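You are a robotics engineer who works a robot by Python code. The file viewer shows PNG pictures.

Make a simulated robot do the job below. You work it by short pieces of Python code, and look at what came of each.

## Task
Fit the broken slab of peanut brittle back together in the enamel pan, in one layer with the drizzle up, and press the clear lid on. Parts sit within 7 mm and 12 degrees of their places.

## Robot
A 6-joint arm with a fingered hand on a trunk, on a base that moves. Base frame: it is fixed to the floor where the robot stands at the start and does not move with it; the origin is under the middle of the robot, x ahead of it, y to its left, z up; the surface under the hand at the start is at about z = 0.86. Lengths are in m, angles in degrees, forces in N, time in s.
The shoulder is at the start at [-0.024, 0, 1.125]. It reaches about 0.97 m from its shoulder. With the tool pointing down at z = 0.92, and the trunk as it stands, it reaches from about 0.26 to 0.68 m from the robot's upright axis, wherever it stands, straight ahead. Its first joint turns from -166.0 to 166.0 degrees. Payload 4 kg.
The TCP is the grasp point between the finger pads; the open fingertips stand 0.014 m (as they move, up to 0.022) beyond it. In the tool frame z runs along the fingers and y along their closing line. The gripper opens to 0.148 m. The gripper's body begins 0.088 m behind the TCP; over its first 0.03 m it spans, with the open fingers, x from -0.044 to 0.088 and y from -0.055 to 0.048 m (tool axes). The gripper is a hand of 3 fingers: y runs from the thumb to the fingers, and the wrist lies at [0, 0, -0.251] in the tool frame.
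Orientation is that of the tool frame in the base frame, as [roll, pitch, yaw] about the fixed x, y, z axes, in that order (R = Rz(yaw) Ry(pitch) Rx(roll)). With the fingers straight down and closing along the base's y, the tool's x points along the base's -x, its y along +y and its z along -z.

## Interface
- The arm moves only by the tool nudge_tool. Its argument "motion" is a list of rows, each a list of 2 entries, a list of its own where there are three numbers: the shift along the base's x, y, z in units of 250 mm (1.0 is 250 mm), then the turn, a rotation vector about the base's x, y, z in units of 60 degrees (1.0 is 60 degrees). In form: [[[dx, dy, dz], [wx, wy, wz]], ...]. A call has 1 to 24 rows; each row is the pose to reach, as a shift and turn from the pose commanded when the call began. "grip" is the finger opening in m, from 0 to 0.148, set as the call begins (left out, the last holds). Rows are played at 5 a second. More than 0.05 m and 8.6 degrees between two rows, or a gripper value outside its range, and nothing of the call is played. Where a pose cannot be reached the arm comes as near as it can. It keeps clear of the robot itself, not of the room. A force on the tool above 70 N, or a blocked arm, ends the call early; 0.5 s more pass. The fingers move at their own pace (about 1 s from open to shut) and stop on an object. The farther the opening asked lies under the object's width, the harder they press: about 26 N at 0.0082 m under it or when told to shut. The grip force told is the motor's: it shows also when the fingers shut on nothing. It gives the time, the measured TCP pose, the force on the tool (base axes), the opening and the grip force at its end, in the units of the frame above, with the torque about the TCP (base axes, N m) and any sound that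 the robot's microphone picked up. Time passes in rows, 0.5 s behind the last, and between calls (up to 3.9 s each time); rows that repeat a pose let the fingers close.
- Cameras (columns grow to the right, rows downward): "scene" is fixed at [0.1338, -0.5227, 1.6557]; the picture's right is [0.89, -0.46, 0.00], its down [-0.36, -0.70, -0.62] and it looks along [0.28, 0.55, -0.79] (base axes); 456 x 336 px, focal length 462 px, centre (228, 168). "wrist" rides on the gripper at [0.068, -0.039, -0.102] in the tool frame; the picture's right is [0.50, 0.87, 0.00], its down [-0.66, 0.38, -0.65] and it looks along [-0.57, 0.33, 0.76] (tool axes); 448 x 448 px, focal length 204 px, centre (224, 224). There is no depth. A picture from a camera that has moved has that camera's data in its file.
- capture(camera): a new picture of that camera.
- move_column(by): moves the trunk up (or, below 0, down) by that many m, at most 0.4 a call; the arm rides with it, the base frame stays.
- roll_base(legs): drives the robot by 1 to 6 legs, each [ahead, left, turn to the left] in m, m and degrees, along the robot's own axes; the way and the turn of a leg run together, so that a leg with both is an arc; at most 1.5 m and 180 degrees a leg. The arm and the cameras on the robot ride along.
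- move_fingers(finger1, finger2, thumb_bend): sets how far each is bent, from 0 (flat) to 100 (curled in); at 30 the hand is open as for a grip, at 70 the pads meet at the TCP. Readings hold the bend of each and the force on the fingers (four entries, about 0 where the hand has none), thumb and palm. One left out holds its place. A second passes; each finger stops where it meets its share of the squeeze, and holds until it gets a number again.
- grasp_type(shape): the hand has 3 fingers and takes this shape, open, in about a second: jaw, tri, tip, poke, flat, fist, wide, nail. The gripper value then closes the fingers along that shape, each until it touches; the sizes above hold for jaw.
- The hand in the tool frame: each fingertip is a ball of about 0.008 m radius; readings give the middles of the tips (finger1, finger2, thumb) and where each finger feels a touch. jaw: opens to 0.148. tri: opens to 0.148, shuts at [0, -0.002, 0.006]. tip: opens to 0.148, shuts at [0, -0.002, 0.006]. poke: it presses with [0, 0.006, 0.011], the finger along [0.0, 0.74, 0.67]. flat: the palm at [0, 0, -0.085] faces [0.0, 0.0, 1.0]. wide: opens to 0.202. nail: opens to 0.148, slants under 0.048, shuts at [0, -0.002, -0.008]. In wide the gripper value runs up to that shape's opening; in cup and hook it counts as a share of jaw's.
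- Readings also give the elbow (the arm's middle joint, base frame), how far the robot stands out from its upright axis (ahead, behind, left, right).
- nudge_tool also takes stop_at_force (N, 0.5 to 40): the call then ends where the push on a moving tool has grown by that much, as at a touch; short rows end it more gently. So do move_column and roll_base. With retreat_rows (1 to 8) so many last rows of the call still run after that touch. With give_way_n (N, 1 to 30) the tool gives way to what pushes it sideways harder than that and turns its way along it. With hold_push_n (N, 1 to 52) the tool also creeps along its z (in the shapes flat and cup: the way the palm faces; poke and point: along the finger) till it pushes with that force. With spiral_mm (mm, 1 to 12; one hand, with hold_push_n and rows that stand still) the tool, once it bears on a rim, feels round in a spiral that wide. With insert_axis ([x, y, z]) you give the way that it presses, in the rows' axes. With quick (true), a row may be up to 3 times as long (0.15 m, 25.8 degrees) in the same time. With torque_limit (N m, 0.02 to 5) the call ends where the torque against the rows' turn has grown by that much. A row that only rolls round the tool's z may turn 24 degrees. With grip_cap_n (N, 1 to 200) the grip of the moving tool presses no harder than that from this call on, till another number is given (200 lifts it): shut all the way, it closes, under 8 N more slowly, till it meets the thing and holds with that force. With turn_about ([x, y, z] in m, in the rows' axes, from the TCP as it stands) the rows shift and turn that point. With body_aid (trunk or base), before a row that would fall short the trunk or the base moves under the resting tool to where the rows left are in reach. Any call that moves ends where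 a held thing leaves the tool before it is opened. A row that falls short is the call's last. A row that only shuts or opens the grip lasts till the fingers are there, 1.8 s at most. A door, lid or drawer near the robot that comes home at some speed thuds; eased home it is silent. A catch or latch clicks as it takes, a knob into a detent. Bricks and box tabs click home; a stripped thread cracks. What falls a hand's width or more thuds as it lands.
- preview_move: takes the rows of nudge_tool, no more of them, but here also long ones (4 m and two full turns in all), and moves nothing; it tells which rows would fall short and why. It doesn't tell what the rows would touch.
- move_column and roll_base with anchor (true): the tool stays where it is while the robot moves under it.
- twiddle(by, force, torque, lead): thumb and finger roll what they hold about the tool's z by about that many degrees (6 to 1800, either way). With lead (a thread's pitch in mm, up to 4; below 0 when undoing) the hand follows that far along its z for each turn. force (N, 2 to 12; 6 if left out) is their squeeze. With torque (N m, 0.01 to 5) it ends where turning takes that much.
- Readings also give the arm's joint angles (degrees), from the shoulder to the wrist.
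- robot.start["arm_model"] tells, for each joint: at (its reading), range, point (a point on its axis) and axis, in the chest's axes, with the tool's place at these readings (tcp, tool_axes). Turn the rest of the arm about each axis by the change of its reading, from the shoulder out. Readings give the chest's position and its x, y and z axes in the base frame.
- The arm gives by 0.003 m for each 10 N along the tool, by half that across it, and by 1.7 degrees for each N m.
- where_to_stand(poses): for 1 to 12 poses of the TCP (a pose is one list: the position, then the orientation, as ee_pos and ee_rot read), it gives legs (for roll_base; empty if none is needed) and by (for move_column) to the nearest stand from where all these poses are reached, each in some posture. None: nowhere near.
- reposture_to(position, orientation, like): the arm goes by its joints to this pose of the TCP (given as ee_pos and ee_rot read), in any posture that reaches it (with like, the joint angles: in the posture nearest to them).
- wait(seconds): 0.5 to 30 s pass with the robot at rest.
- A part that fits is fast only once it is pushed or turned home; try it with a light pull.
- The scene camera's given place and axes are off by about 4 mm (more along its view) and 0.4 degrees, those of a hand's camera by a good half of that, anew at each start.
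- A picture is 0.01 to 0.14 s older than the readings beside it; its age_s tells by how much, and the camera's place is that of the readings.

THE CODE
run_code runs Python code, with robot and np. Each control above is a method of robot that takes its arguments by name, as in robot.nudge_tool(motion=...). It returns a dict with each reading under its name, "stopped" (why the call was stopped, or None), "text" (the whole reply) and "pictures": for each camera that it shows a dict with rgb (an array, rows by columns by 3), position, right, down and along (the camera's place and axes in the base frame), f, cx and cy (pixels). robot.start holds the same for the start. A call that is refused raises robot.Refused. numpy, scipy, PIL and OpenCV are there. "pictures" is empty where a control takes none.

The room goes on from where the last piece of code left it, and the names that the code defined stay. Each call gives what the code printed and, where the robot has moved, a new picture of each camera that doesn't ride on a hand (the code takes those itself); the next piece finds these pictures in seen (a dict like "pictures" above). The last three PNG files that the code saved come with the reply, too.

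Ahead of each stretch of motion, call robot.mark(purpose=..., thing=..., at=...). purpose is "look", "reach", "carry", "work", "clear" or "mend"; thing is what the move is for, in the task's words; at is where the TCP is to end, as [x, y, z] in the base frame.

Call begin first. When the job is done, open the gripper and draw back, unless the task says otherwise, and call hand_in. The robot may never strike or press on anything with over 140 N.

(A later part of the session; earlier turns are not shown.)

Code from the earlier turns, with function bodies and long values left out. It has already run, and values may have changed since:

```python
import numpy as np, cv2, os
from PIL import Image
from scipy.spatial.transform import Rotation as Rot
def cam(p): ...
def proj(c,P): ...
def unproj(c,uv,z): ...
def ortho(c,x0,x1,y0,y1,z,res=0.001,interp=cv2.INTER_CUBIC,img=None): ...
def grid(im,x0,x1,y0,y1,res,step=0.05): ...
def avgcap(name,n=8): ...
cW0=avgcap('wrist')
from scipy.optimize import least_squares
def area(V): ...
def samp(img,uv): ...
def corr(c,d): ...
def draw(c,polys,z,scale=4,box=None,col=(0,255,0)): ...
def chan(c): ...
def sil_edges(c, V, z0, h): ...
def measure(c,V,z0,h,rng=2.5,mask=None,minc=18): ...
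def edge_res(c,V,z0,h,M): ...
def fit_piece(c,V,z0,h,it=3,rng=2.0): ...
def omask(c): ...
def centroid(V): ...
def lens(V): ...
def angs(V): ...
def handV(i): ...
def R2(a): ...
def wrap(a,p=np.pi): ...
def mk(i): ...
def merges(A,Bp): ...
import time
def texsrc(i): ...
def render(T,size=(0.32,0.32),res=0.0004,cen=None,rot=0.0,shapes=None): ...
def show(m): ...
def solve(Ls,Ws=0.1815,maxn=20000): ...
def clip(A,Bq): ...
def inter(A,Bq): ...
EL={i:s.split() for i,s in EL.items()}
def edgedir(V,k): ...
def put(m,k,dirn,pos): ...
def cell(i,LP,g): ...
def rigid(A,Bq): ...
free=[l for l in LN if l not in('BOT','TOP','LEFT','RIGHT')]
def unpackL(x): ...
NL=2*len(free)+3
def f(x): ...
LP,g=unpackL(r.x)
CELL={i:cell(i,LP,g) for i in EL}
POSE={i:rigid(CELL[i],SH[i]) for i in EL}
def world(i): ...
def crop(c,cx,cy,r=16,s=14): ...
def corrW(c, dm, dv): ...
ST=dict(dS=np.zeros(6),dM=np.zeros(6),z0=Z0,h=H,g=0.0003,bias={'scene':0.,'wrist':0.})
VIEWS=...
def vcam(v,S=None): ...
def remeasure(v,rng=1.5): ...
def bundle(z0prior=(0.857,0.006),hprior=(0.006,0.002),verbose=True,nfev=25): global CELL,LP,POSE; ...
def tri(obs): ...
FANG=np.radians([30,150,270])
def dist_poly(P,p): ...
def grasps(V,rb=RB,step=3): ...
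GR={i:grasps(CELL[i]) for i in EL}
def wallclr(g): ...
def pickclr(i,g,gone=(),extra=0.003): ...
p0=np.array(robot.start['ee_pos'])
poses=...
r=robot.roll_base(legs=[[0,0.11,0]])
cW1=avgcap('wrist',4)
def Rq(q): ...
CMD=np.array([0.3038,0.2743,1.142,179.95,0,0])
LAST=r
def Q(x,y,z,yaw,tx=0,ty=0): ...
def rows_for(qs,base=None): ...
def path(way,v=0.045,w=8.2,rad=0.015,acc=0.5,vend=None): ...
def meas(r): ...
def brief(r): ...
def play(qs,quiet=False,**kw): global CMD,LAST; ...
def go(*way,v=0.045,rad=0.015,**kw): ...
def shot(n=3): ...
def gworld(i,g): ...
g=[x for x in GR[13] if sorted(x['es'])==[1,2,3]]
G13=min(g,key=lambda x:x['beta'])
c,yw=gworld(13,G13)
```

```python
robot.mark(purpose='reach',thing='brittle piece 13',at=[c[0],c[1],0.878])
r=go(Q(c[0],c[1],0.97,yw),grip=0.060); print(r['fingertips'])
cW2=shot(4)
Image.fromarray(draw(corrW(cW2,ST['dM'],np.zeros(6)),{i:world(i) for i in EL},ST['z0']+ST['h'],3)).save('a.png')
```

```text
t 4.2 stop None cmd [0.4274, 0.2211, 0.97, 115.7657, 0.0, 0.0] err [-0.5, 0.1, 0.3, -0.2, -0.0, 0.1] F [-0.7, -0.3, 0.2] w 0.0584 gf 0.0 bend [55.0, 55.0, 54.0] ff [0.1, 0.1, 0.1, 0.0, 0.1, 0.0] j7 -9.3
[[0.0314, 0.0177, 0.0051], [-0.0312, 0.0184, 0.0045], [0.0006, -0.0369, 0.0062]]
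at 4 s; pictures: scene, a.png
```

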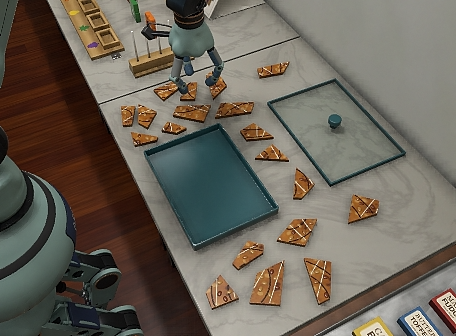

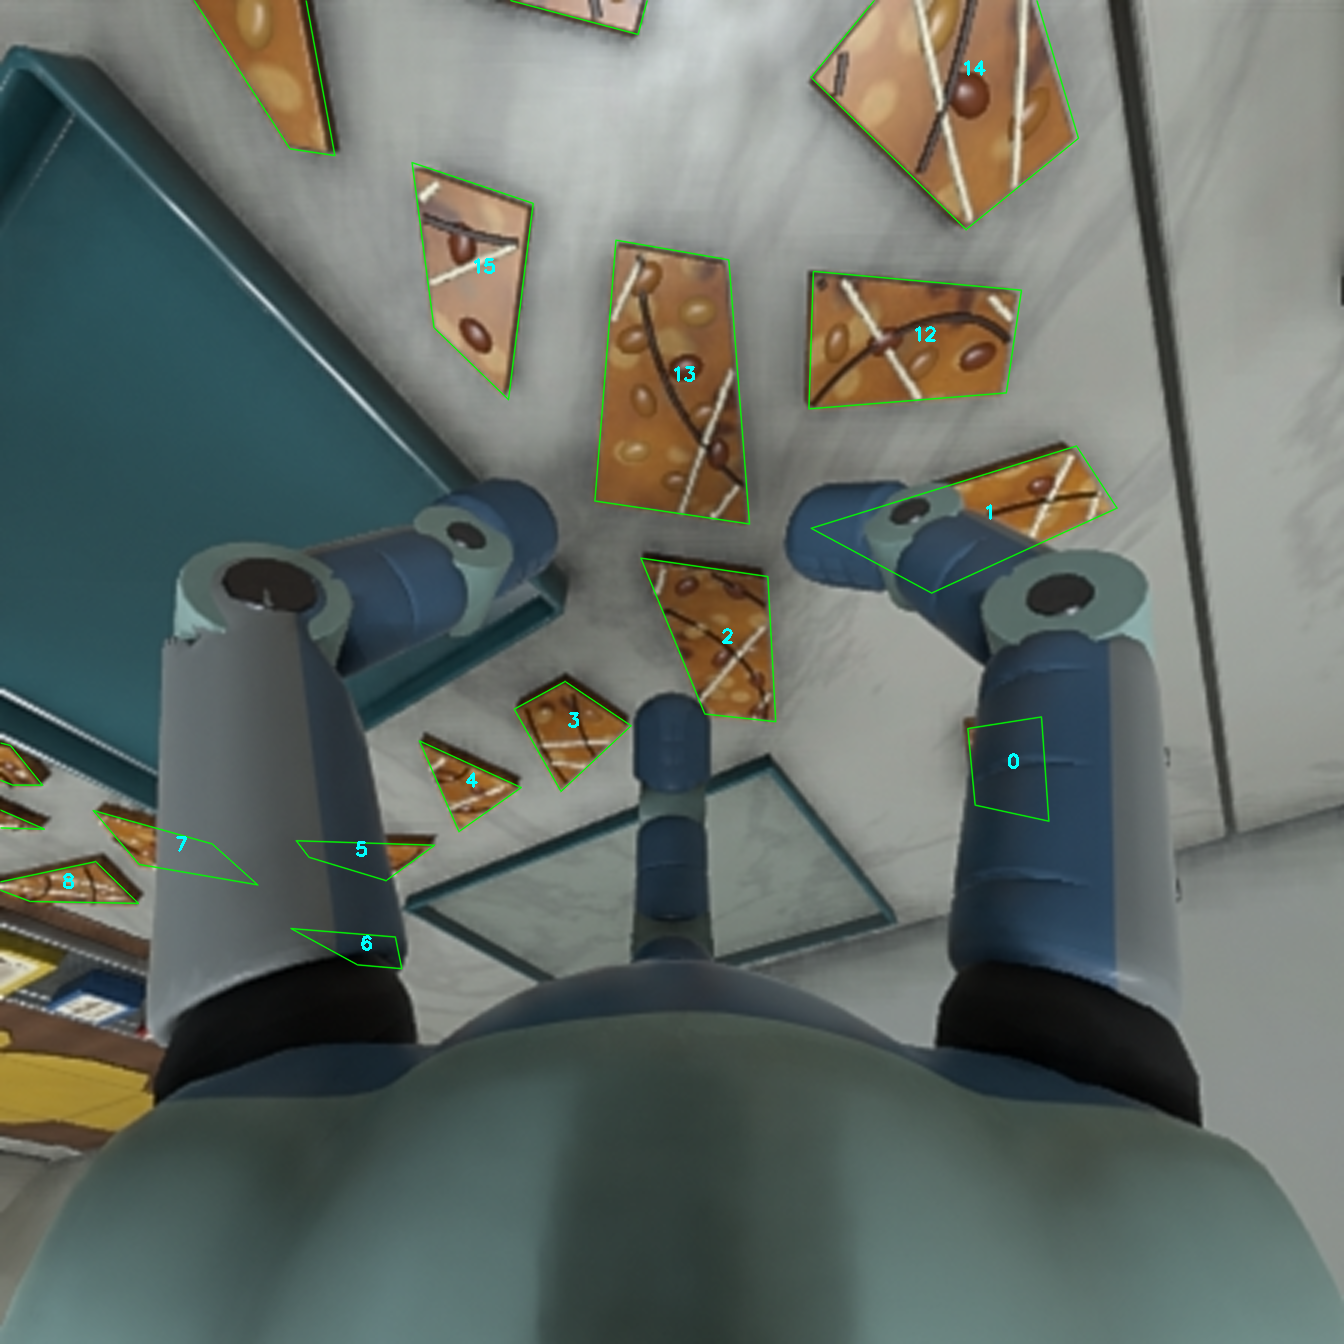

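```python
def toolcam(c,corrected=True):
    m=c['meas']; R=Rq(m).as_matrix(); cc=corrW(c,ST['dM'],np.zeros(6)) if corrected else c
    return dict(pos=(cc['pos']-m[:3])@R,R=cc['R']@R,f=c['f'],cx=c['cx'],cy=c['cy'],rgb=c['rgb'])
tc=toolcam(cW2,False); print(tc['pos'],tc['R'].round(4))
def on_plane(c,uv,n,d):
    ray=np.array([(uv[0]-c['cx'])/c['f'],(uv[1]-c['cy'])/c['f'],1])@c['R']; t=(d-n@c['pos'])/(n@ray); return c['pos']+t*ray
u1=np.array([np.cos(FANG[0]),np.sin(FANG[0]),0]); n1=np.array([u1[1],-u1[0],0])
for off in (0.009,0.011):
  for uv in [(465,535),(268,590)]: print('thumb',on_plane(tc,np.array(uv)/3,np.array([1.,0,0]),off).round(4))
  for uv in [(910,512),(1060,594)]:
    P=on_plane(tc,np.array(uv)/3,n1,off); print('f1',round(P@u1,4),P[2].round(4))
tc=toolcam(cW2)
im=cv2.resize(cW2['rgb'],None,fx=5,fy=5,interpolation=cv2.INTER_CUBIC)
def sphere_outline(c,P,r):
    v=P-c['pos']; d=np.linalg.norm(v); v/=d; a=np.cross(v,[0.3,0.2,0.9]); a/=np.linalg.norm(a); b=np.cross(v,a); t=np.linspace(0,2*np.pi,40)
    rr=r*np.sqrt(1-(r/d)**2); return proj(c,P-v*r*r/d+rr*(np.cos(t)[:,None]*a+np.sin(t)[:,None]*b))
for P in cW2['tips']:
    for rr,col in((0.008,(255,255,0)),(0.01,(255,0,0))): cv2.polylines(im,[np.round(sphere_outline(tc,P,rr)*5).astype(np.int32)],True,col,1,cv2.LINE_AA)
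Image.fromarray(im[700:1650,250:2000]).save('a.png')
s=avgcap('scene',4); Image.fromarray(s['rgb'][0:110,150:250]).resize((900,990),Image.BICUBIC).save('b.png')
```

```text
[ 0.06725523 -0.03825386 -0.10073339] [[ 5.021e-01  8.648e-01  3.000e-04]
 [-6.531e-01  3.795e-01 -6.554e-01]
 [-5.669e-01  3.288e-01  7.554e-01]]
thumb [ 0.009  -0.0431 -0.0117]
thumb [ 0.009  -0.0594 -0.0402]
f1 0.0498 -0.0101
f1 0.0587 -0.0402
thumb [ 0.011  -0.0429 -0.0148]
thumb [ 0.011  -0.0586 -0.0423]
f1 0.0495 -0.0132
f1 0.0581 -0.0423
at 4 s; pictures: a.png, b.png
```

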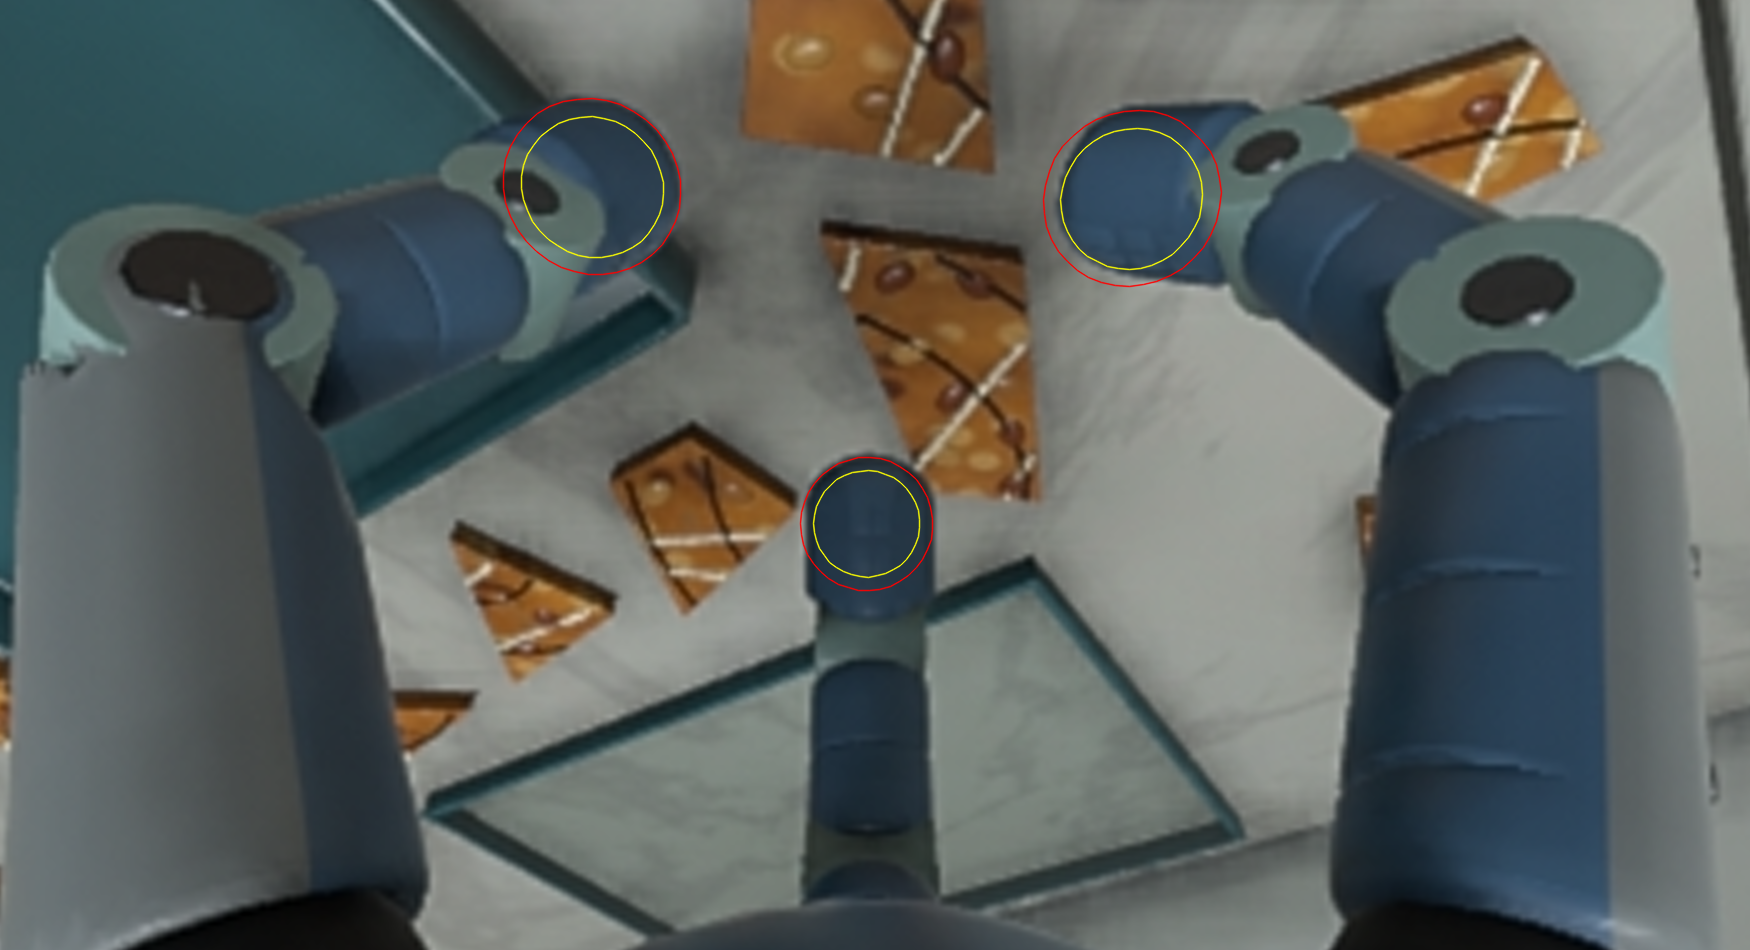

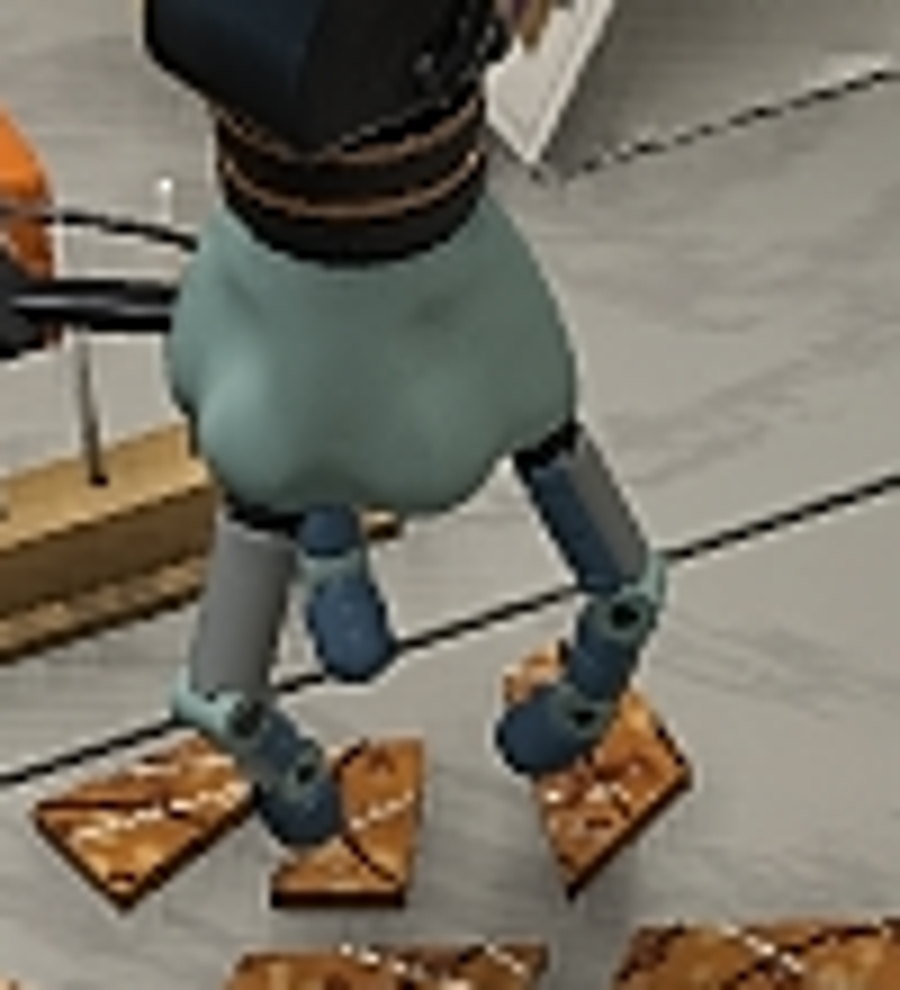

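```python
def fmask(c,grow=0.0):
    tc=toolcam(c); m=np.zeros(c['rgb'].shape[:2],np.uint8)
    for k,P in enumerate(c['tips']):
        u=np.array([np.cos(FANG[k]),np.sin(FANG[k]),0]); rt=np.hypot(P[0],P[1])
        ch=[(0.036,-0.092,0.014),(np.interp(rt,[0.008,0.036,0.082],[0.05,0.059,0.068]),-0.041,0.0145),(np.interp(rt,[0.008,0.036,0.082],[0.026,0.047,0.08]),-0.012,0.0145)]
        pts=[(u*a+[0,0,b],rr+grow) for a,b,rr in ch]+[(P,0.011+grow)]
        for (A,ra),(Bq,rb) in zip(pts[:-1],pts[1:]):
            o=np.vstack([sphere_outline(tc,A,ra),sphere_outline(tc,Bq,rb)]); o=np.clip(o,-2000,2000)
            cv2.fillConvexPoly(m,cv2.convexHull(np.round(o).astype(np.int32)),1)
    m[318:]=1
    return m
cW1['cmd']=np.array([0.3038,0.2743,1.142,179.95,0,0]); cW1['meas']=np.array([0.304,0.2745,1.1414,179.9,0,0]); cW1['tips']=np.array(robot.start['fingertips']); chan(cW1)
def addview(c,ids):
    v=dict(c=c,kind='wrist',ids=list(ids),dv=np.zeros(6),mask=fmask(c)); remeasure(v,2.5); VIEWS.append(v); return v
addview(cW1,[0,1,2,4,12,13,14,15,16,17,18]); addview(cW2,[1,2,3,4,12,13,14,15,16,18])
import inspect
src_note='per-view pose prior widened'
def bundle(z0prior=(0.857,0.006),hprior=(0.006,0.002),verbose=True,nfev=15):
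    global LP,CELL,POSE
    nv=len(VIEWS); ce={i:centroid(CELL[i]) for i in EL}; cw={i:R2(POSE[i][0])@ce[i]+POSE[i][1] for i in EL}
    sc=1e-3
    def un(x):
        L,g=unpackL(x[:NL]); g+=ST['g']; o=NL
        P={}
        for i in EL:
            a=POSE[i][0]+x[o]*0.01; P[i]=(a,cw[i]+x[o+1:o+3]*1e-3-R2(a)@ce[i]); o+=3
        S=dict(dS=ST['dS']+x[o:o+6]*sc,dM=ST['dM']+x[o+6:o+12]*sc,z0=ST['z0']+x[o+12]*1e-3,h=ST['h']+x[o+13]*1e-3,g=g,bias={'scene':ST['bias']['scene']+x[o+14]*.1,'wrist':ST['bias']['wrist']+x[o+15]*.1}); o+=16
        dv=[VIEWS[k]['dv']+x[o+6*k:o+6*k+6]*sc for k in range(nv)]
        return L,P,S,dv
    def f(x):
        L,P,S,dv=un(x); Wd={i:cell(i,L,S['g'])@R2(P[i][0]).T+P[i][1] for i in EL}; r=[]
        for k,v in enumerate(VIEWS):
            c=vcam({**v,'dv':dv[k]},S)
            for i,M in v['M'].items():
                if len(M):
                    e=(edge_res(c,Wd[i],S['z0'],S['h'],M)+S['bias'][v['kind']])/0.25
                    r.append(np.sign(e)*np.sqrt(2*np.log1p(e*e/1.5)*0.75)*0.6)
        r.append(S['dS']/np.r_[[0.004]*3,[0.007]*3]); r.append(S['dM']/np.r_[[0.0022]*3,[0.004]*3])
        r.append([(S['z0']-z0prior[0])/z0prior[1],(S['h']-hprior[0])/hprior[1],S['bias']['scene']/0.2,S['bias']['wrist']/0.2,S['g']/0.001])
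        for d in dv: r.append(d/np.r_[[0.0005]*3,[0.002]*3])
        r.append(x[:NL+57]*0.02)
        return np.concatenate(r)
    r=least_squares(f,np.zeros(NL+57+16+6*nv),max_nfev=nfev)
    L,P,S,dv=un(r.x); LP=L; POSE=P; ST.update(S); CELL={i:cell(i,LP,ST['g']) for i in EL}
    for v,d in zip(VIEWS,dv): v['dv']=d
    cov=np.linalg.inv(r.jac.T@r.jac); sd=np.sqrt(np.diag(cov))
    if verbose:
        print('slab',round(LP['RIGHT'][1]*1e3,1),round(LP['TOP'][1]*1e3,1),'+-',sd[NL-2].round(2),'g',round(ST['g']*1e3,2),'+-',sd[NL-1].round(2),'z0',round(ST['z0'],4),'+-',sd[NL+57+12].round(2),'h',round(ST['h']*1e3,2),{k:round(float(v),2) for k,v in ST['bias'].items()})
        print('dS',(ST['dS']*1e3).round(1),'dM',(ST['dM']*1e3).round(1),sd[NL+57+6:NL+57+12].round(1),'rms',np.sqrt(np.mean(r.fun**2)).round(2))
t0=time.time()
for k in range(3):
    bundle()
    for v in VIEWS: remeasure(v,1.3)
print(time.time()-t0,[ (v['dv']*1e3).round(1) for v in VIEWS])
im=draw(vcam(VIEWS[-1]),{i:world(i) for i in EL},ST['z0']+ST['h'],5)
for M in VIEWS[-1]['M'].values():
    for p in M: cv2.circle(im,(int(p[2]*5),int(p[3]*5)),2,(255,0,0),-1)
Image.fromarray(im[0:1250,400:1950]).save('a.png')
```

```text
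slab 258.4 180.1 +- 1.93 g 0.15 +- 0.15 z0 0.8569 +- 2.19 h 5.99 {'scene': 0.1, 'wrist': 0.05}
dS [-2.1 -3.3 -1.8  8.5  4.4 -1.8] dM [-0.2 -0.6 -1.2 -5.5  0.5 -1.8] [0.9 1.4 1.5 1.5 2.3 2.4] rms 0.43
slab 258.2 180.1 +- 1.94 g 0.14 +- 0.15 z0 0.8569 +- 2.19 h 5.93 {'scene': 0.1, 'wrist': 0.05}
dS [-1.9 -3.3 -1.8  8.5  4.7 -1.7] dM [-0.3 -0.5 -1.2 -5.2  0.7 -1.8] [0.9 1.4 1.5 1.5 2.3 2.4] rms 0.42
slab 258.2 180.1 +- 1.94 g 0.14 +- 0.15 z0 0.8569 +- 2.19 h 5.94 {'scene': 0.1, 'wrist': 0.05}
dS [-2.  -3.3 -1.7  8.4  4.6 -1.7] dM [-0.3 -0.6 -1.2 -5.3  0.7 -1.9] [0.9 1.4 1.5 1.5 2.3 2.4] rms 0.42
65.88069415092468 [array([ 0.,  0.,  0., -0., -0., -0.]), array([-0.2,  0. ,  0. , -0.2, -0.4,  0.2]), array([ 0.2, -0.1, -0.2, -0.4,  0.2,  0.6]), array([-0. ,  0.1,  0.2, -0.4, -1.5, -0.3])]
at 4 s; pictures: a.png
```

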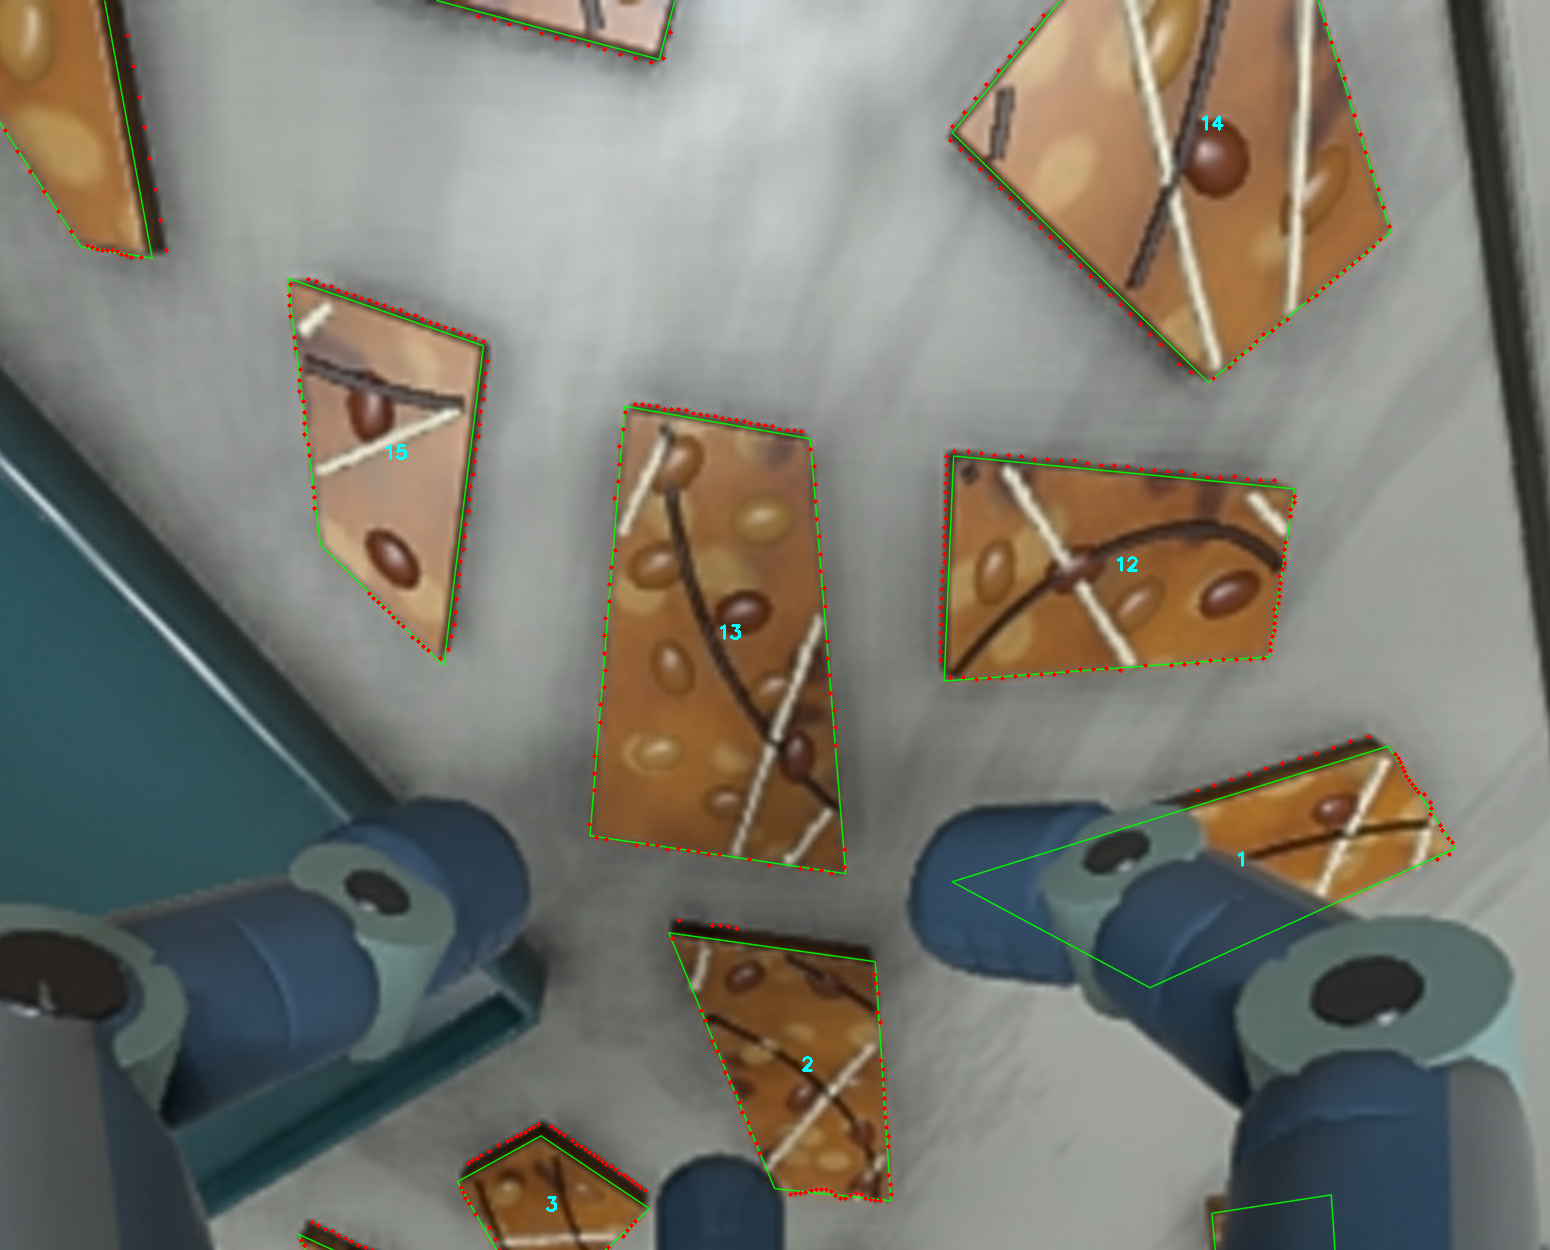

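```python
GR={i:grasps(CELL[i]) for i in EL}
G13=min([x for x in GR[13] if sorted(x['es'])==[1,2,3]],key=lambda x:x['beta']); c,yw=gworld(13,G13); print(c,yw,G13['r'])
r=go(Q(c[0],c[1],0.881,yw),grip=0.0635); print(r['fingertips'])
cW3=shot(4); v=addview(cW3,[1,2,3,12,13,15])
def tipsw(c,q=None): 
    q=c['meas'] if q is None else q
    return Rq(q).apply(c['tips'])+q[:3]
cc=vcam(v)
im=draw(cc,{i:world(i) for i in EL},ST['z0']+ST['h'],4)
for P in tipsw(cW3):
    cv2.polylines(im,[np.round(sphere_outline(cc,P,0.008)*4).astype(np.int32)],True,(255,255,0),1,cv2.LINE_AA)
    print([(j,round(dist_poly(world(j),P[:2])*1e3,1)) for j in (13,2,12,15)])
Image.fromarray(im[:1300]).save('a.png')
```

```text
[0.42683305 0.22069885] 115.74513834978916 0.03426031154396528
t 5.3 stop None cmd [0.4268, 0.2207, 0.881, 115.7451, 0.0, 0.0] err [-0.3, -1.1, 1.5, -0.0, -0.1, 0.2] F [0.4, 0.6, -0.1] w 0.0636 gf 0.3 bend [53.0, 53.0, 53.0] ff [0.0, 0.0, 0.0, 0.1, 0.0, 0.0] j7 -8.7
[[0.0343, 0.0206, 0.0058], [-0.0347, 0.0198, 0.0057], [0.0001, -0.0393, 0.0053]]
[(13, np.float64(12.5)), (2, np.float64(71.4)), (12, np.float64(10.3)), (15, np.float64(82.0))]
[(13, np.float64(14.2)), (2, np.float64(7.3)), (12, np.float64(69.3)), (15, np.float64(75.2))]
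[(13, np.float64(13.7)), (2, np.float64(69.8)), (12, np.float64(78.9)), (15, np.float64(16.0))]
at 5 s; pictures: scene, a.png
```

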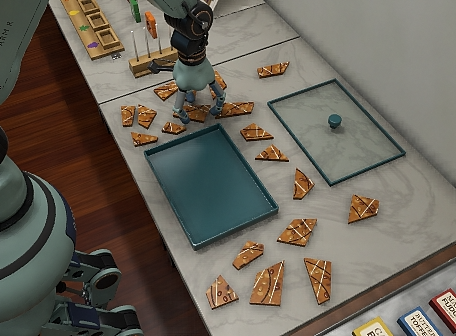

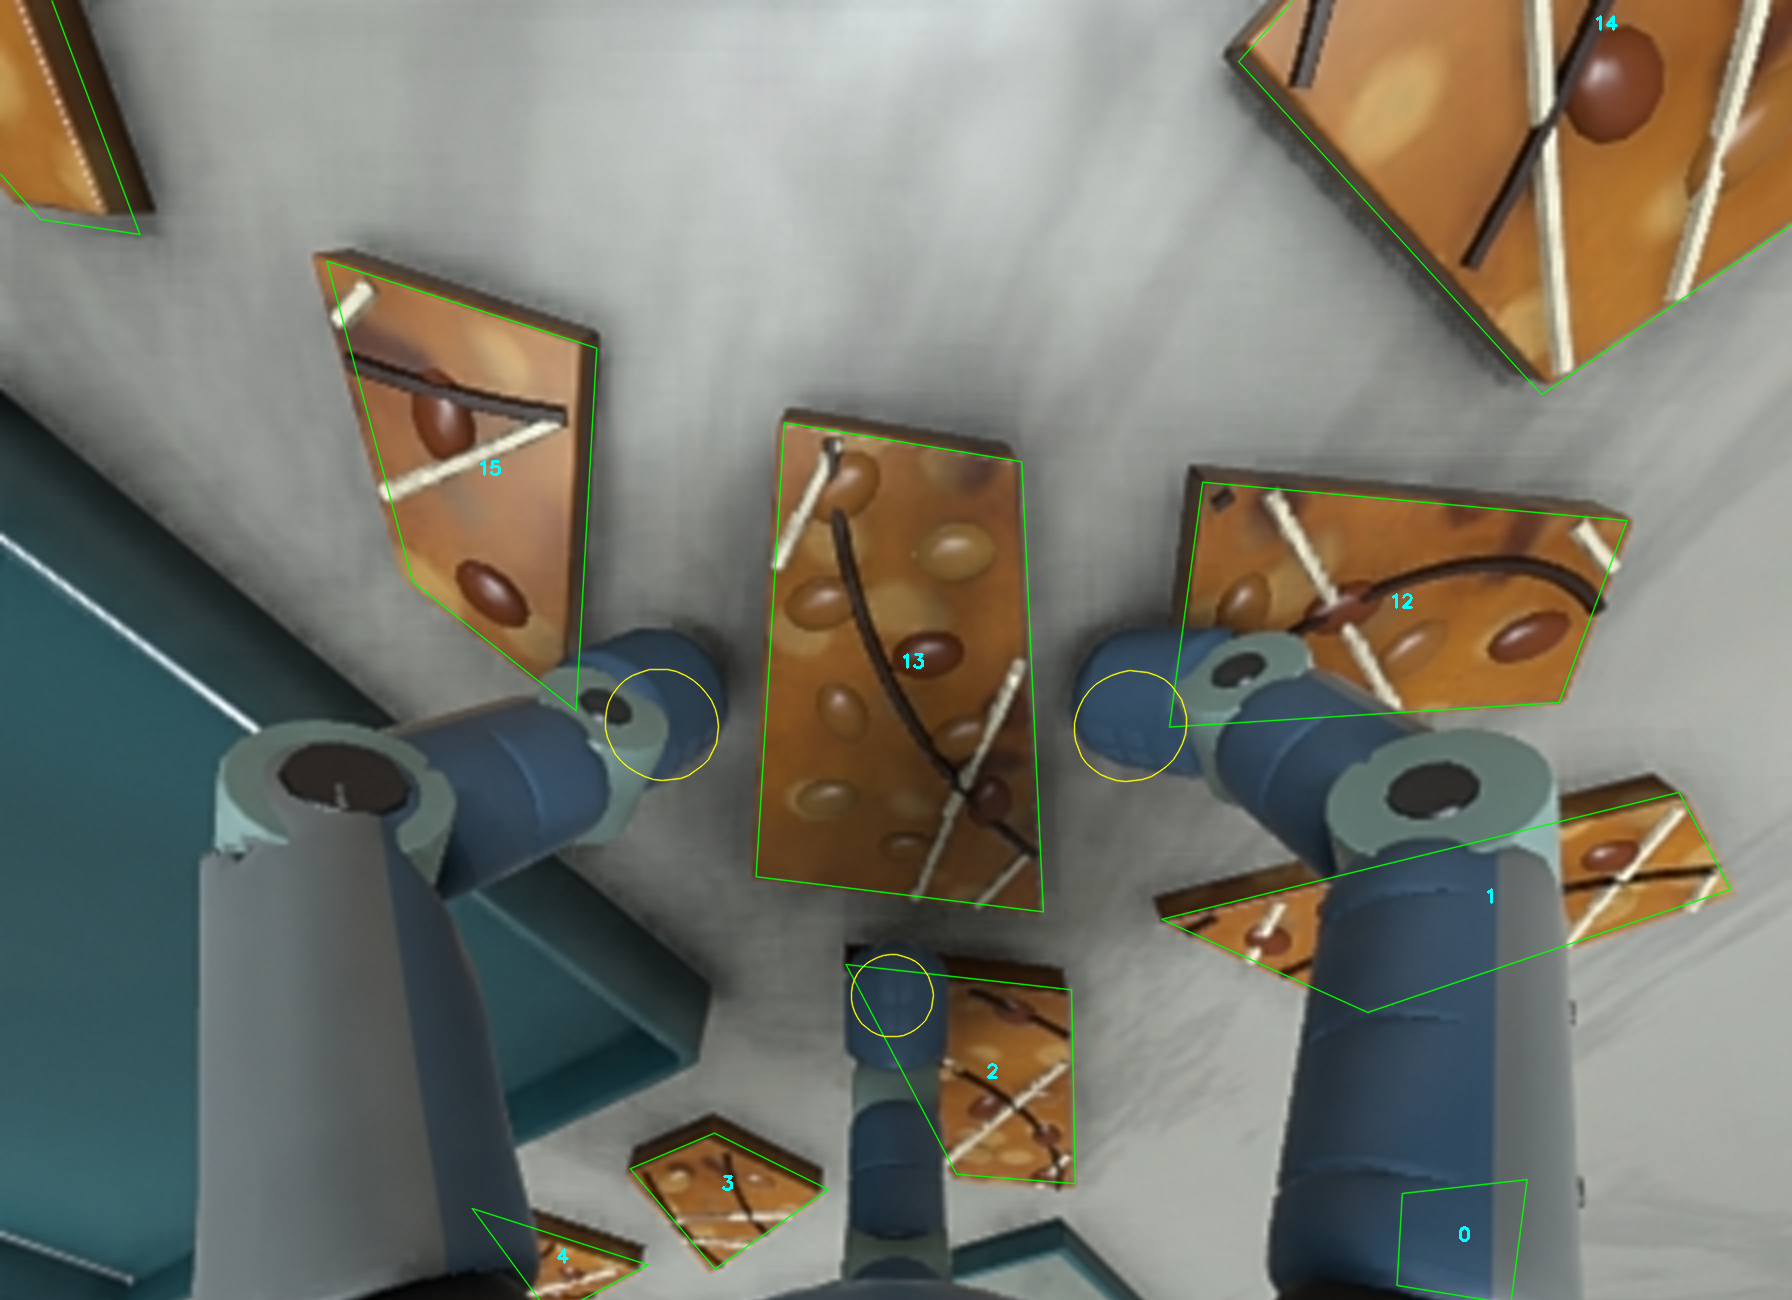

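```python
cW0['cmd']=np.array([0.3037,0.1646,1.1424,179.9,0,0]); cW0['meas']=cW0['cmd'].copy(); cW0['tips']=cW1['tips']
for c_ in (cW0,cW1,cW2,cW3):
    for k in ('cmd','meas'):
        m=c_[k]; R=Rq(m).as_matrix(); print(k,(((c_['pos']-m[:3])@R)*1e3).round(2),np.degrees(Rot.from_matrix(c_['R']@R).as_rotvec()).round(2))
for k in range(3):
    rr=robot.capture(camera='wrist'); print(rr.get('ee_pos'),rr['pictures']['wrist']['position'],rr['pictures']['wrist']['age_s'])
print(rr['text'])
def fitview(v,ids=None,prior=(0.002,0.006),it=3,rng=(5,2.5,1.3)):
    for k in range(it):
        remeasure(v,rng[k])
        def f(d):
            c=vcam({**v,'dv':d*1e-3}); return np.concatenate([(edge_res(c,world(i),ST['z0'],ST['h'],M)+ST['bias']['wrist'])/0.25 for i,M in v['M'].items() if len(M)]+[d*1e-3/np.repeat(prior,3)])
        r=least_squares(f,v['dv']*1e3,loss='soft_l1'); v['dv']=r.x*1e-3
    return (v['dv']*1e3).round(2),np.median(np.abs(r.fun))*0.25
v['ids']=[1,2,3,12,13,14,15,18]; print(fitview(v))
```

```text
cmd [  66.43  -39.42 -102.1 ] [ 36.89  21.28 -57.27]
meas [  66.43  -39.42 -102.1 ] [ 36.89  21.28 -57.27]
cmd [  67.07  -38.96 -102.5 ] [ 36.89  21.4  -57.32]
meas [  67.23  -39.22 -103.1 ] [ 36.9   21.38 -57.27]
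cmd [  67.69  -38.32 -101.1 ] [ 36.97  21.47 -57.32]
meas [  67.26  -38.25 -100.73] [ 37.08  21.37 -57.19]
cmd [  67.79  -39.51 -102.6 ] [ 37.03  21.43 -57.28]
meas [  68.61  -39.14 -100.96] [ 37.22  21.32 -57.28]
None [0.3618 0.2646 0.9836] 0.027
None [0.3618 0.2646 0.9836] 0.027
None [0.3618 0.2646 0.9836] 0.027
taken
(array([ 1.64,  0.52, -1.19, -4.41,  2.5 ,  1.74]), np.float64(0.21272966634014387))
at 5 s; pictures: none, as the robot has not moved
```

```python
el=np.arccos(0.7566); al=np.array([-np.cos(np.pi/6)*np.sin(el),0.5*np.sin(el),np.cos(el)]); rt=np.array([0.5,np.cos(np.pi/6),0]); MR=np.array([rt,np.cross(al,rt),al]); MP=np.array([0.06755,-0.039,-0.102])
print(np.degrees(Rot.from_matrix(MR).as_rotvec()).round(2))
def recam(c,wc=0.6):
    if 'pos_raw' not in c: c['pos_raw']=c['pos'].copy(); c['R_raw']=c['R'].copy()
    Rt=Rot.from_matrix(c['R_raw'].T@MR); qp=c['pos_raw']-Rt.apply(MP)
    d=(Rt*Rq(c['cmd']).inv()).as_rotvec()+(Rq(c['meas'])*Rq(c['cmd']).inv()).as_rotvec()
    c['tR']=Rot.from_rotvec(d*(1-wc)/2)*Rq(c['cmd']); c['tp']=wc*c['cmd'][:3]+(1-wc)/2*(qp+c['meas'][:3])
    c['pos']=c['tp']+c['tR'].apply(MP); c['R']=MR@c['tR'].as_matrix().T; return c
def toolcam(c,corrected=True):
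    cc=dict(pos=MP,R=MR,f=c['f'],cx=c['cx'],cy=c['cy'],rgb=c['rgb']); return corrW(cc,ST['dM'],np.zeros(6))
for c_ in (cW0,cW1,cW2,cW3): recam(c_)
def shot(n=3,wc=0.6):
    c=avgcap('wrist',n); chan(c); c['cmd']=CMD.copy(); c['tips']=np.array(LAST['fingertips']); c['meas']=meas(LAST); return recam(c,wc)
qs=[Q(c[0],c[1],z,yw) for z in [0.881,0.880,0.879,0.878,0.877,0.876,0.875,0.874,0.8732,0.8724,0.8716,0.8708,0.870,0.8692,0.8684,0.8676,0.8668,0.866]]
r=play(qs,grip=0.058,stop_at_force=2.0); print(r['text'])
```

```text
[ 36.97  21.35 -57.34]
t 8.0 stop stopped in row 10: the force on the tool changed by as much as was asked; the commanded pose now lies on the row's line, as far along as the tool got cmd [0.4268, 0.2207, 0.866, 115.7451, 0.0, 0.0] err [-0.2, 0.1, 9.6, 0.2, -0.1, -0.0] F [-0.5, -0.1, 0.3] w 0.0562 gf 0.0 bend [54.0, 55.0, 55.0] ff [0.3, 0.2, 0.0, 0.0, 0.1, 0.0] j7 -8.7
    touch: [[0.033, 0.0185, 0.015], -, -]
time: 8.0
ee_pos: [0.4266, 0.2208, 0.8756]
ee_rot: [180.0, 0.1, 115.9]
force: [-0.5, -0.1, 0.3]
moment: [0.01, 0.01, 0.05]
width: 0.0562
grasp_force: 0.0
shape: jaw
bend: [54.0, 55.0, 55.0]
finger forces: [0.3, 0.2, 0.0, 0.0, 0.1, 0.0]
fingertips: [[0.032, 0.0176, 0.0058], [-0.0323, 0.0178, 0.0061], [-0.0005, -0.0361, 0.006]]
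touch: [[0.033, 0.0185, 0.015], -, -]
joint angles: [-14.0, 29.3, 0.0, 112.4, -3.8, 30.9, -8.7]
elbow: [0.2253, 0.1634, 1.4041]
joints allow a turn about the tool's z of: [180.0, -160.0]
trunk travel left (down, up): [-0.275, 0.042]
robot x, y, heading: [-0.0004, 0.1095, 0.1]
stands out: [0.492, 0.278, 0.351, 0.26]
chest position: [-0.0542, 0.1103, 1.129]
chest axes: [[0.9912, 0.0, -0.1322], [0.0, 1.0, 0.0], [0.1322, 0.0, 0.9912]]
stopped in row 10: the force on the tool changed by as much as was asked; the commanded pose now lies on the row's line, as far along as the tool got
at 8 s; pictures: scene
```

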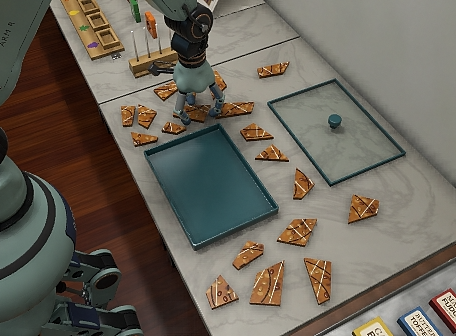

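```python
CMD[2]=0.8755
robot.mark(purpose='reach',thing='brittle piece 13',at=list(CMD[:3]))
cA=shot(2,0.3)
r=play([CMD.copy()]*2,grip=0.0,grip_cap_n=6); print(r['text'])
cB=shot(2,0.3)
Image.fromarray(np.hstack([cv2.resize(x['rgb'][60:300,100:350],None,fx=3.5,fy=3.5,interpolation=cv2.INTER_CUBIC) for x in (cA,cB)])).save('a.png')
```

```text
t 9.1 stop None cmd [0.4268, 0.2207, 0.8755, 115.7451, 0.0, 0.0] err [-0.3, 0.0, 0.0, 0.2, -0.1, -0.0] F [-0.3, 0.2, -0.9] w 0.0457 gf 5.9 bend [56.0, 58.0, 59.0] ff [5.5, 4.7, 0.0, 0.0, 5.9, 0.0] j7 -8.7
    touch: [[0.0248, 0.0134, 0.0058], [-0.0214, 0.0136, 0.0062], [0.002, -0.0245, 0.006]]
time: 9.1
ee_pos: [0.4265, 0.2207, 0.8755]
ee_rot: [180.0, 0.1, 115.9]
force: [-0.3, 0.2, -0.9]
mean force: [-0.21, -0.05, 0.52]
moment: [-0.02, 0.04, 0.01]
width: 0.0457
grasp_force: 5.9
shape: jaw
bend: [56.0, 58.0, 59.0]
finger forces: [5.5, 4.7, 0.0, 0.0, 5.9, 0.0]
fingertips: [[0.029, 0.0163, 0.0059], [-0.0272, 0.0165, 0.0064], [-0.0003, -0.0301, 0.0052]]
touch: [[0.0248, 0.0134, 0.0058], [-0.0214, 0.0136, 0.0062], [0.002, -0.0245, 0.006]]
joint angles: [-14.0, 29.3, 0.0, 112.4, -3.8, 31.0, -8.7]
elbow: [0.2253, 0.1634, 1.4041]
joints allow a turn about the tool's z of: [180.0, -160.0]
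trunk travel left (down, up): [-0.275, 0.042]
robot x, y, heading: [-0.0004, 0.1095, 0.1]
stands out: [0.49, 0.278, 0.351, 0.26]
chest position: [-0.0542, 0.1103, 1.129]
chest axes: [[0.9912, 0.0, -0.1322], [0.0, 1.0, 0.0], [0.1322, 0.0, 0.9912]]
at 9 s; pictures: scene, a.png
```

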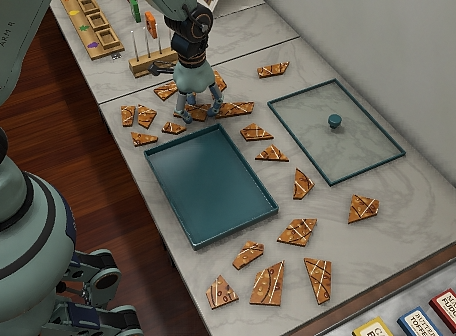

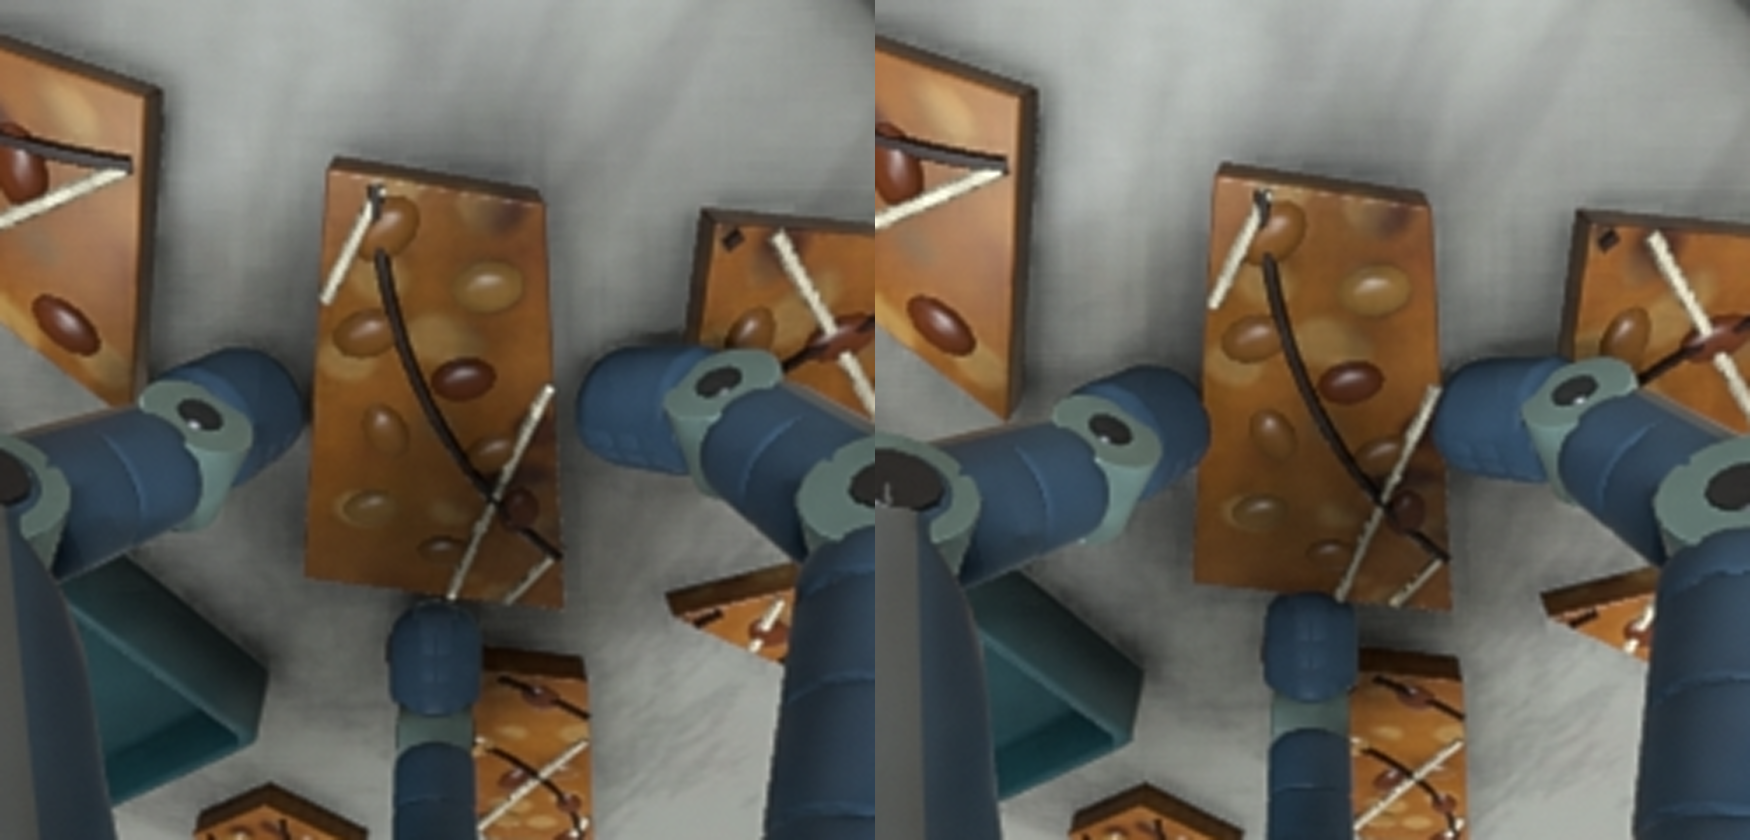

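```python
from scipy.optimize._numdiff import approx_derivative, group_columns
import scipy.sparse as sp
def bundle(z0prior=(0.8603,0.0007),hprior=(0.006,0.002),verbose=True,nit=6):
    global LP,CELL,POSE
    nv=len(VIEWS); ce={i:centroid(CELL[i]) for i in EL}; cw={i:R2(POSE[i][0])@ce[i]+POSE[i][1] for i in EL}
    sc=1e-3; N=NL+57+16+6*nv
    def un(x):
        L,g=unpackL(x[:NL]); g+=ST['g']; o=NL
        P={}
        for i in range(19):
            a=POSE[i][0]+x[o]*0.01; P[i]=(a,cw[i]+x[o+1:o+3]*1e-3-R2(a)@ce[i]); o+=3
        S=dict(dS=ST['dS']+x[o:o+6]*sc,dM=ST['dM']+x[o+6:o+12]*sc,z0=ST['z0']+x[o+12]*1e-3,h=ST['h']+x[o+13]*1e-3,g=g,bias={'scene':ST['bias']['scene']+x[o+14]*.1,'wrist':ST['bias']['wrist']+x[o+15]*.1}); o+=16
        dv=[VIEWS[k]['dv']+x[o+6*k:o+6*k+6]*sc for k in range(nv)]
        return L,P,S,dv
    def fd(x):
        L,P,S,dv=un(x); Wd={i:cell(i,L,S['g'])@R2(P[i][0]).T+P[i][1] for i in EL}; r=[]
        for k,v in enumerate(VIEWS):
            c=vcam({**v,'dv':dv[k]},S)
            for i,M in v['M'].items():
                if len(M): r.append((edge_res(c,Wd[i],S['z0'],S['h'],M)+S['bias'][v['kind']])/0.25)
        return np.concatenate(r)
    def fp(x):
        L,P,S,dv=un(x); r=[S['dS']/np.r_[[0.004]*3,[0.007]*3],S['dM']/np.r_[[0.0022]*3,[0.004]*3]]
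        r.append([(S['z0']-z0prior[0])/z0prior[1],(S['h']-hprior[0])/hprior[1],S['bias']['scene']/0.2,S['bias']['wrist']/0.2,S['g']/0.001])
        for d in dv: r.append(d/np.r_[[0.0004]*3,[0.0012]*3])
        r.append(x[:NL+57]*0.02); return np.concatenate(r)
    rowsS=[]
    for k,v in enumerate(VIEWS):
        for i,M in v['M'].items():
            m=np.zeros(N,bool); m[NL-3:NL]=1; m[NL+3*i:NL+3*i+3]=1; m[NL+57:NL+73]=1; m[NL+73+6*k:NL+79+6*k]=1
            for l in EL[i]:
                if l in free: j=free.index(l); m[2*j:2*j+2]=1
            rowsS+=[m]*len(M)
    Sp=sp.csr_matrix(np.array(rowsS)); grp=group_columns(Sp); x=np.zeros(N)
    Jp=approx_derivative(fp,x,method='2-point',abs_step=1e-3)
    for it in range(nit):
        e=fd(x)
        if it%2==0: J=approx_derivative(fd,x,method='2-point',abs_step=1e-3,f0=e,sparsity=(Sp,grp)).toarray()
        w=0.36/(1+e*e/1.5); Hs=(J*w[:,None]).T@J+Jp.T@Jp
        x=x-np.linalg.solve(Hs,J.T@(w*e)+Jp.T@fp(x))
    L,P,S,dv=un(x); LP=L; POSE=P; ST.update(S); CELL={i:cell(i,LP,ST['g']) for i in EL}
    for v,d in zip(VIEWS,dv): v['dv']=d
    sd=np.sqrt(np.diag(np.linalg.inv(Hs)))
    if verbose:
        print('slab',round(LP['RIGHT'][1]*1e3,1),round(LP['TOP'][1]*1e3,1),'+-',sd[NL-2].round(2),'g',round(ST['g']*1e3,2),'+-',sd[NL-1].round(2),'z0',round(ST['z0'],4),'+-',sd[NL+57+12].round(2),'h',round(ST['h']*1e3,2),{k:round(float(v),2) for k,v in ST['bias'].items()})
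        print('dS',(ST['dS']*1e3).round(1),'dM',(ST['dM']*1e3).round(1),sd[NL+57+6:NL+57+12].round(1),'med',(np.median(np.abs(e))*.25).round(2))
for v in VIEWS[1:]: print(fitview(v))
v=addview(cA,[1,2,3,12,13,14,15,18]); print(fitview(v))
t0=time.time()
for k in range(3):
    bundle()
    for v in VIEWS: remeasure(v,1.3)
print(time.time()-t0,[ (v['dv']*1e3).round(1) for v in VIEWS])
im=draw(vcam(VIEWS[-1]),{i:world(i) for i in EL},ST['z0']+ST['h'],4)
for M in VIEWS[-1]['M'].values():
    for p in M: cv2.circle(im,(int(p[2]*4),int(p[3]*4)),2,(255,0,0),-1)
Image.fromarray(im[0:1300]).save('a.png')
```

```text
(array([ 0.06, -0.06, -0.18, -1.4 , -0.92,  1.02]), np.float64(0.1132322999248079))
(array([ 0.67, -0.04,  0.41, -1.96,  0.35,  0.76]), np.float64(0.10998592970932089))
(array([ 0.38,  0.38, -0.62, -1.97, -1.97, -0.06]), np.float64(0.10461185086199246))
(array([ 1.18,  0.69, -1.02, -5.41,  1.25,  2.4 ]), np.float64(0.2137290973983432))
(array([ 1.13,  0.77, -1.11, -5.48,  0.6 ,  0.44]), np.float64(0.22051141547569283))
slab 259.0 180.3 +- 1.5 g 0.24 +- 0.12 z0 0.86 +- 0.66 h 6.87 {'scene': 0.01, 'wrist': -0.03}
dS [-2.5 -2.1 -0.2  9.1  4.3 -2. ] dM [ 0.5  1.1 -3.1 -6.  -1.3 -4. ] [0.6 0.6 0.7 0.9 2.  2.2] med 0.12
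slab 258.8 180.2 +- 1.49 g 0.24 +- 0.12 z0 0.86 +- 0.66 h 7.01 {'scene': -0.0, 'wrist': -0.03}
dS [-2.1 -2.2 -0.6  9.4  4.6 -1.9] dM [ 0.5  1.2 -3.2 -5.7 -1.3 -3.7] [0.6 0.6 0.7 0.9 2.  2.2] med 0.12
slab 258.7 180.1 +- 1.5 g 0.22 +- 0.12 z0 0.86 +- 0.66 h 7.0 {'scene': -0.0, 'wrist': -0.03}
dS [-2.1 -2.2 -0.5  9.3  4.6 -1.9] dM [ 0.5  1.2 -3.1 -5.7 -1.3 -3.8] [0.6 0.6 0.7 0.9 2.  2.2] med 0.12
12.393923997879028 [array([0., 0., 0., 0., 0., 0.]), array([-0.1,  0.1, -0.1,  0.1,  0.3,  0.3]), array([ 0.1, -0.1, -0. , -0.4,  0. ,  0.1]), array([-0.1,  0.1,  0.2,  0. , -0.6, -0.9]), array([ 0.1, -0. ,  0. , -0.5,  0. ,  1.2]), array([ 0. ,  0. ,  0.1, -0.2, -0. , -0.6])]
at 9 s; pictures: a.png
```

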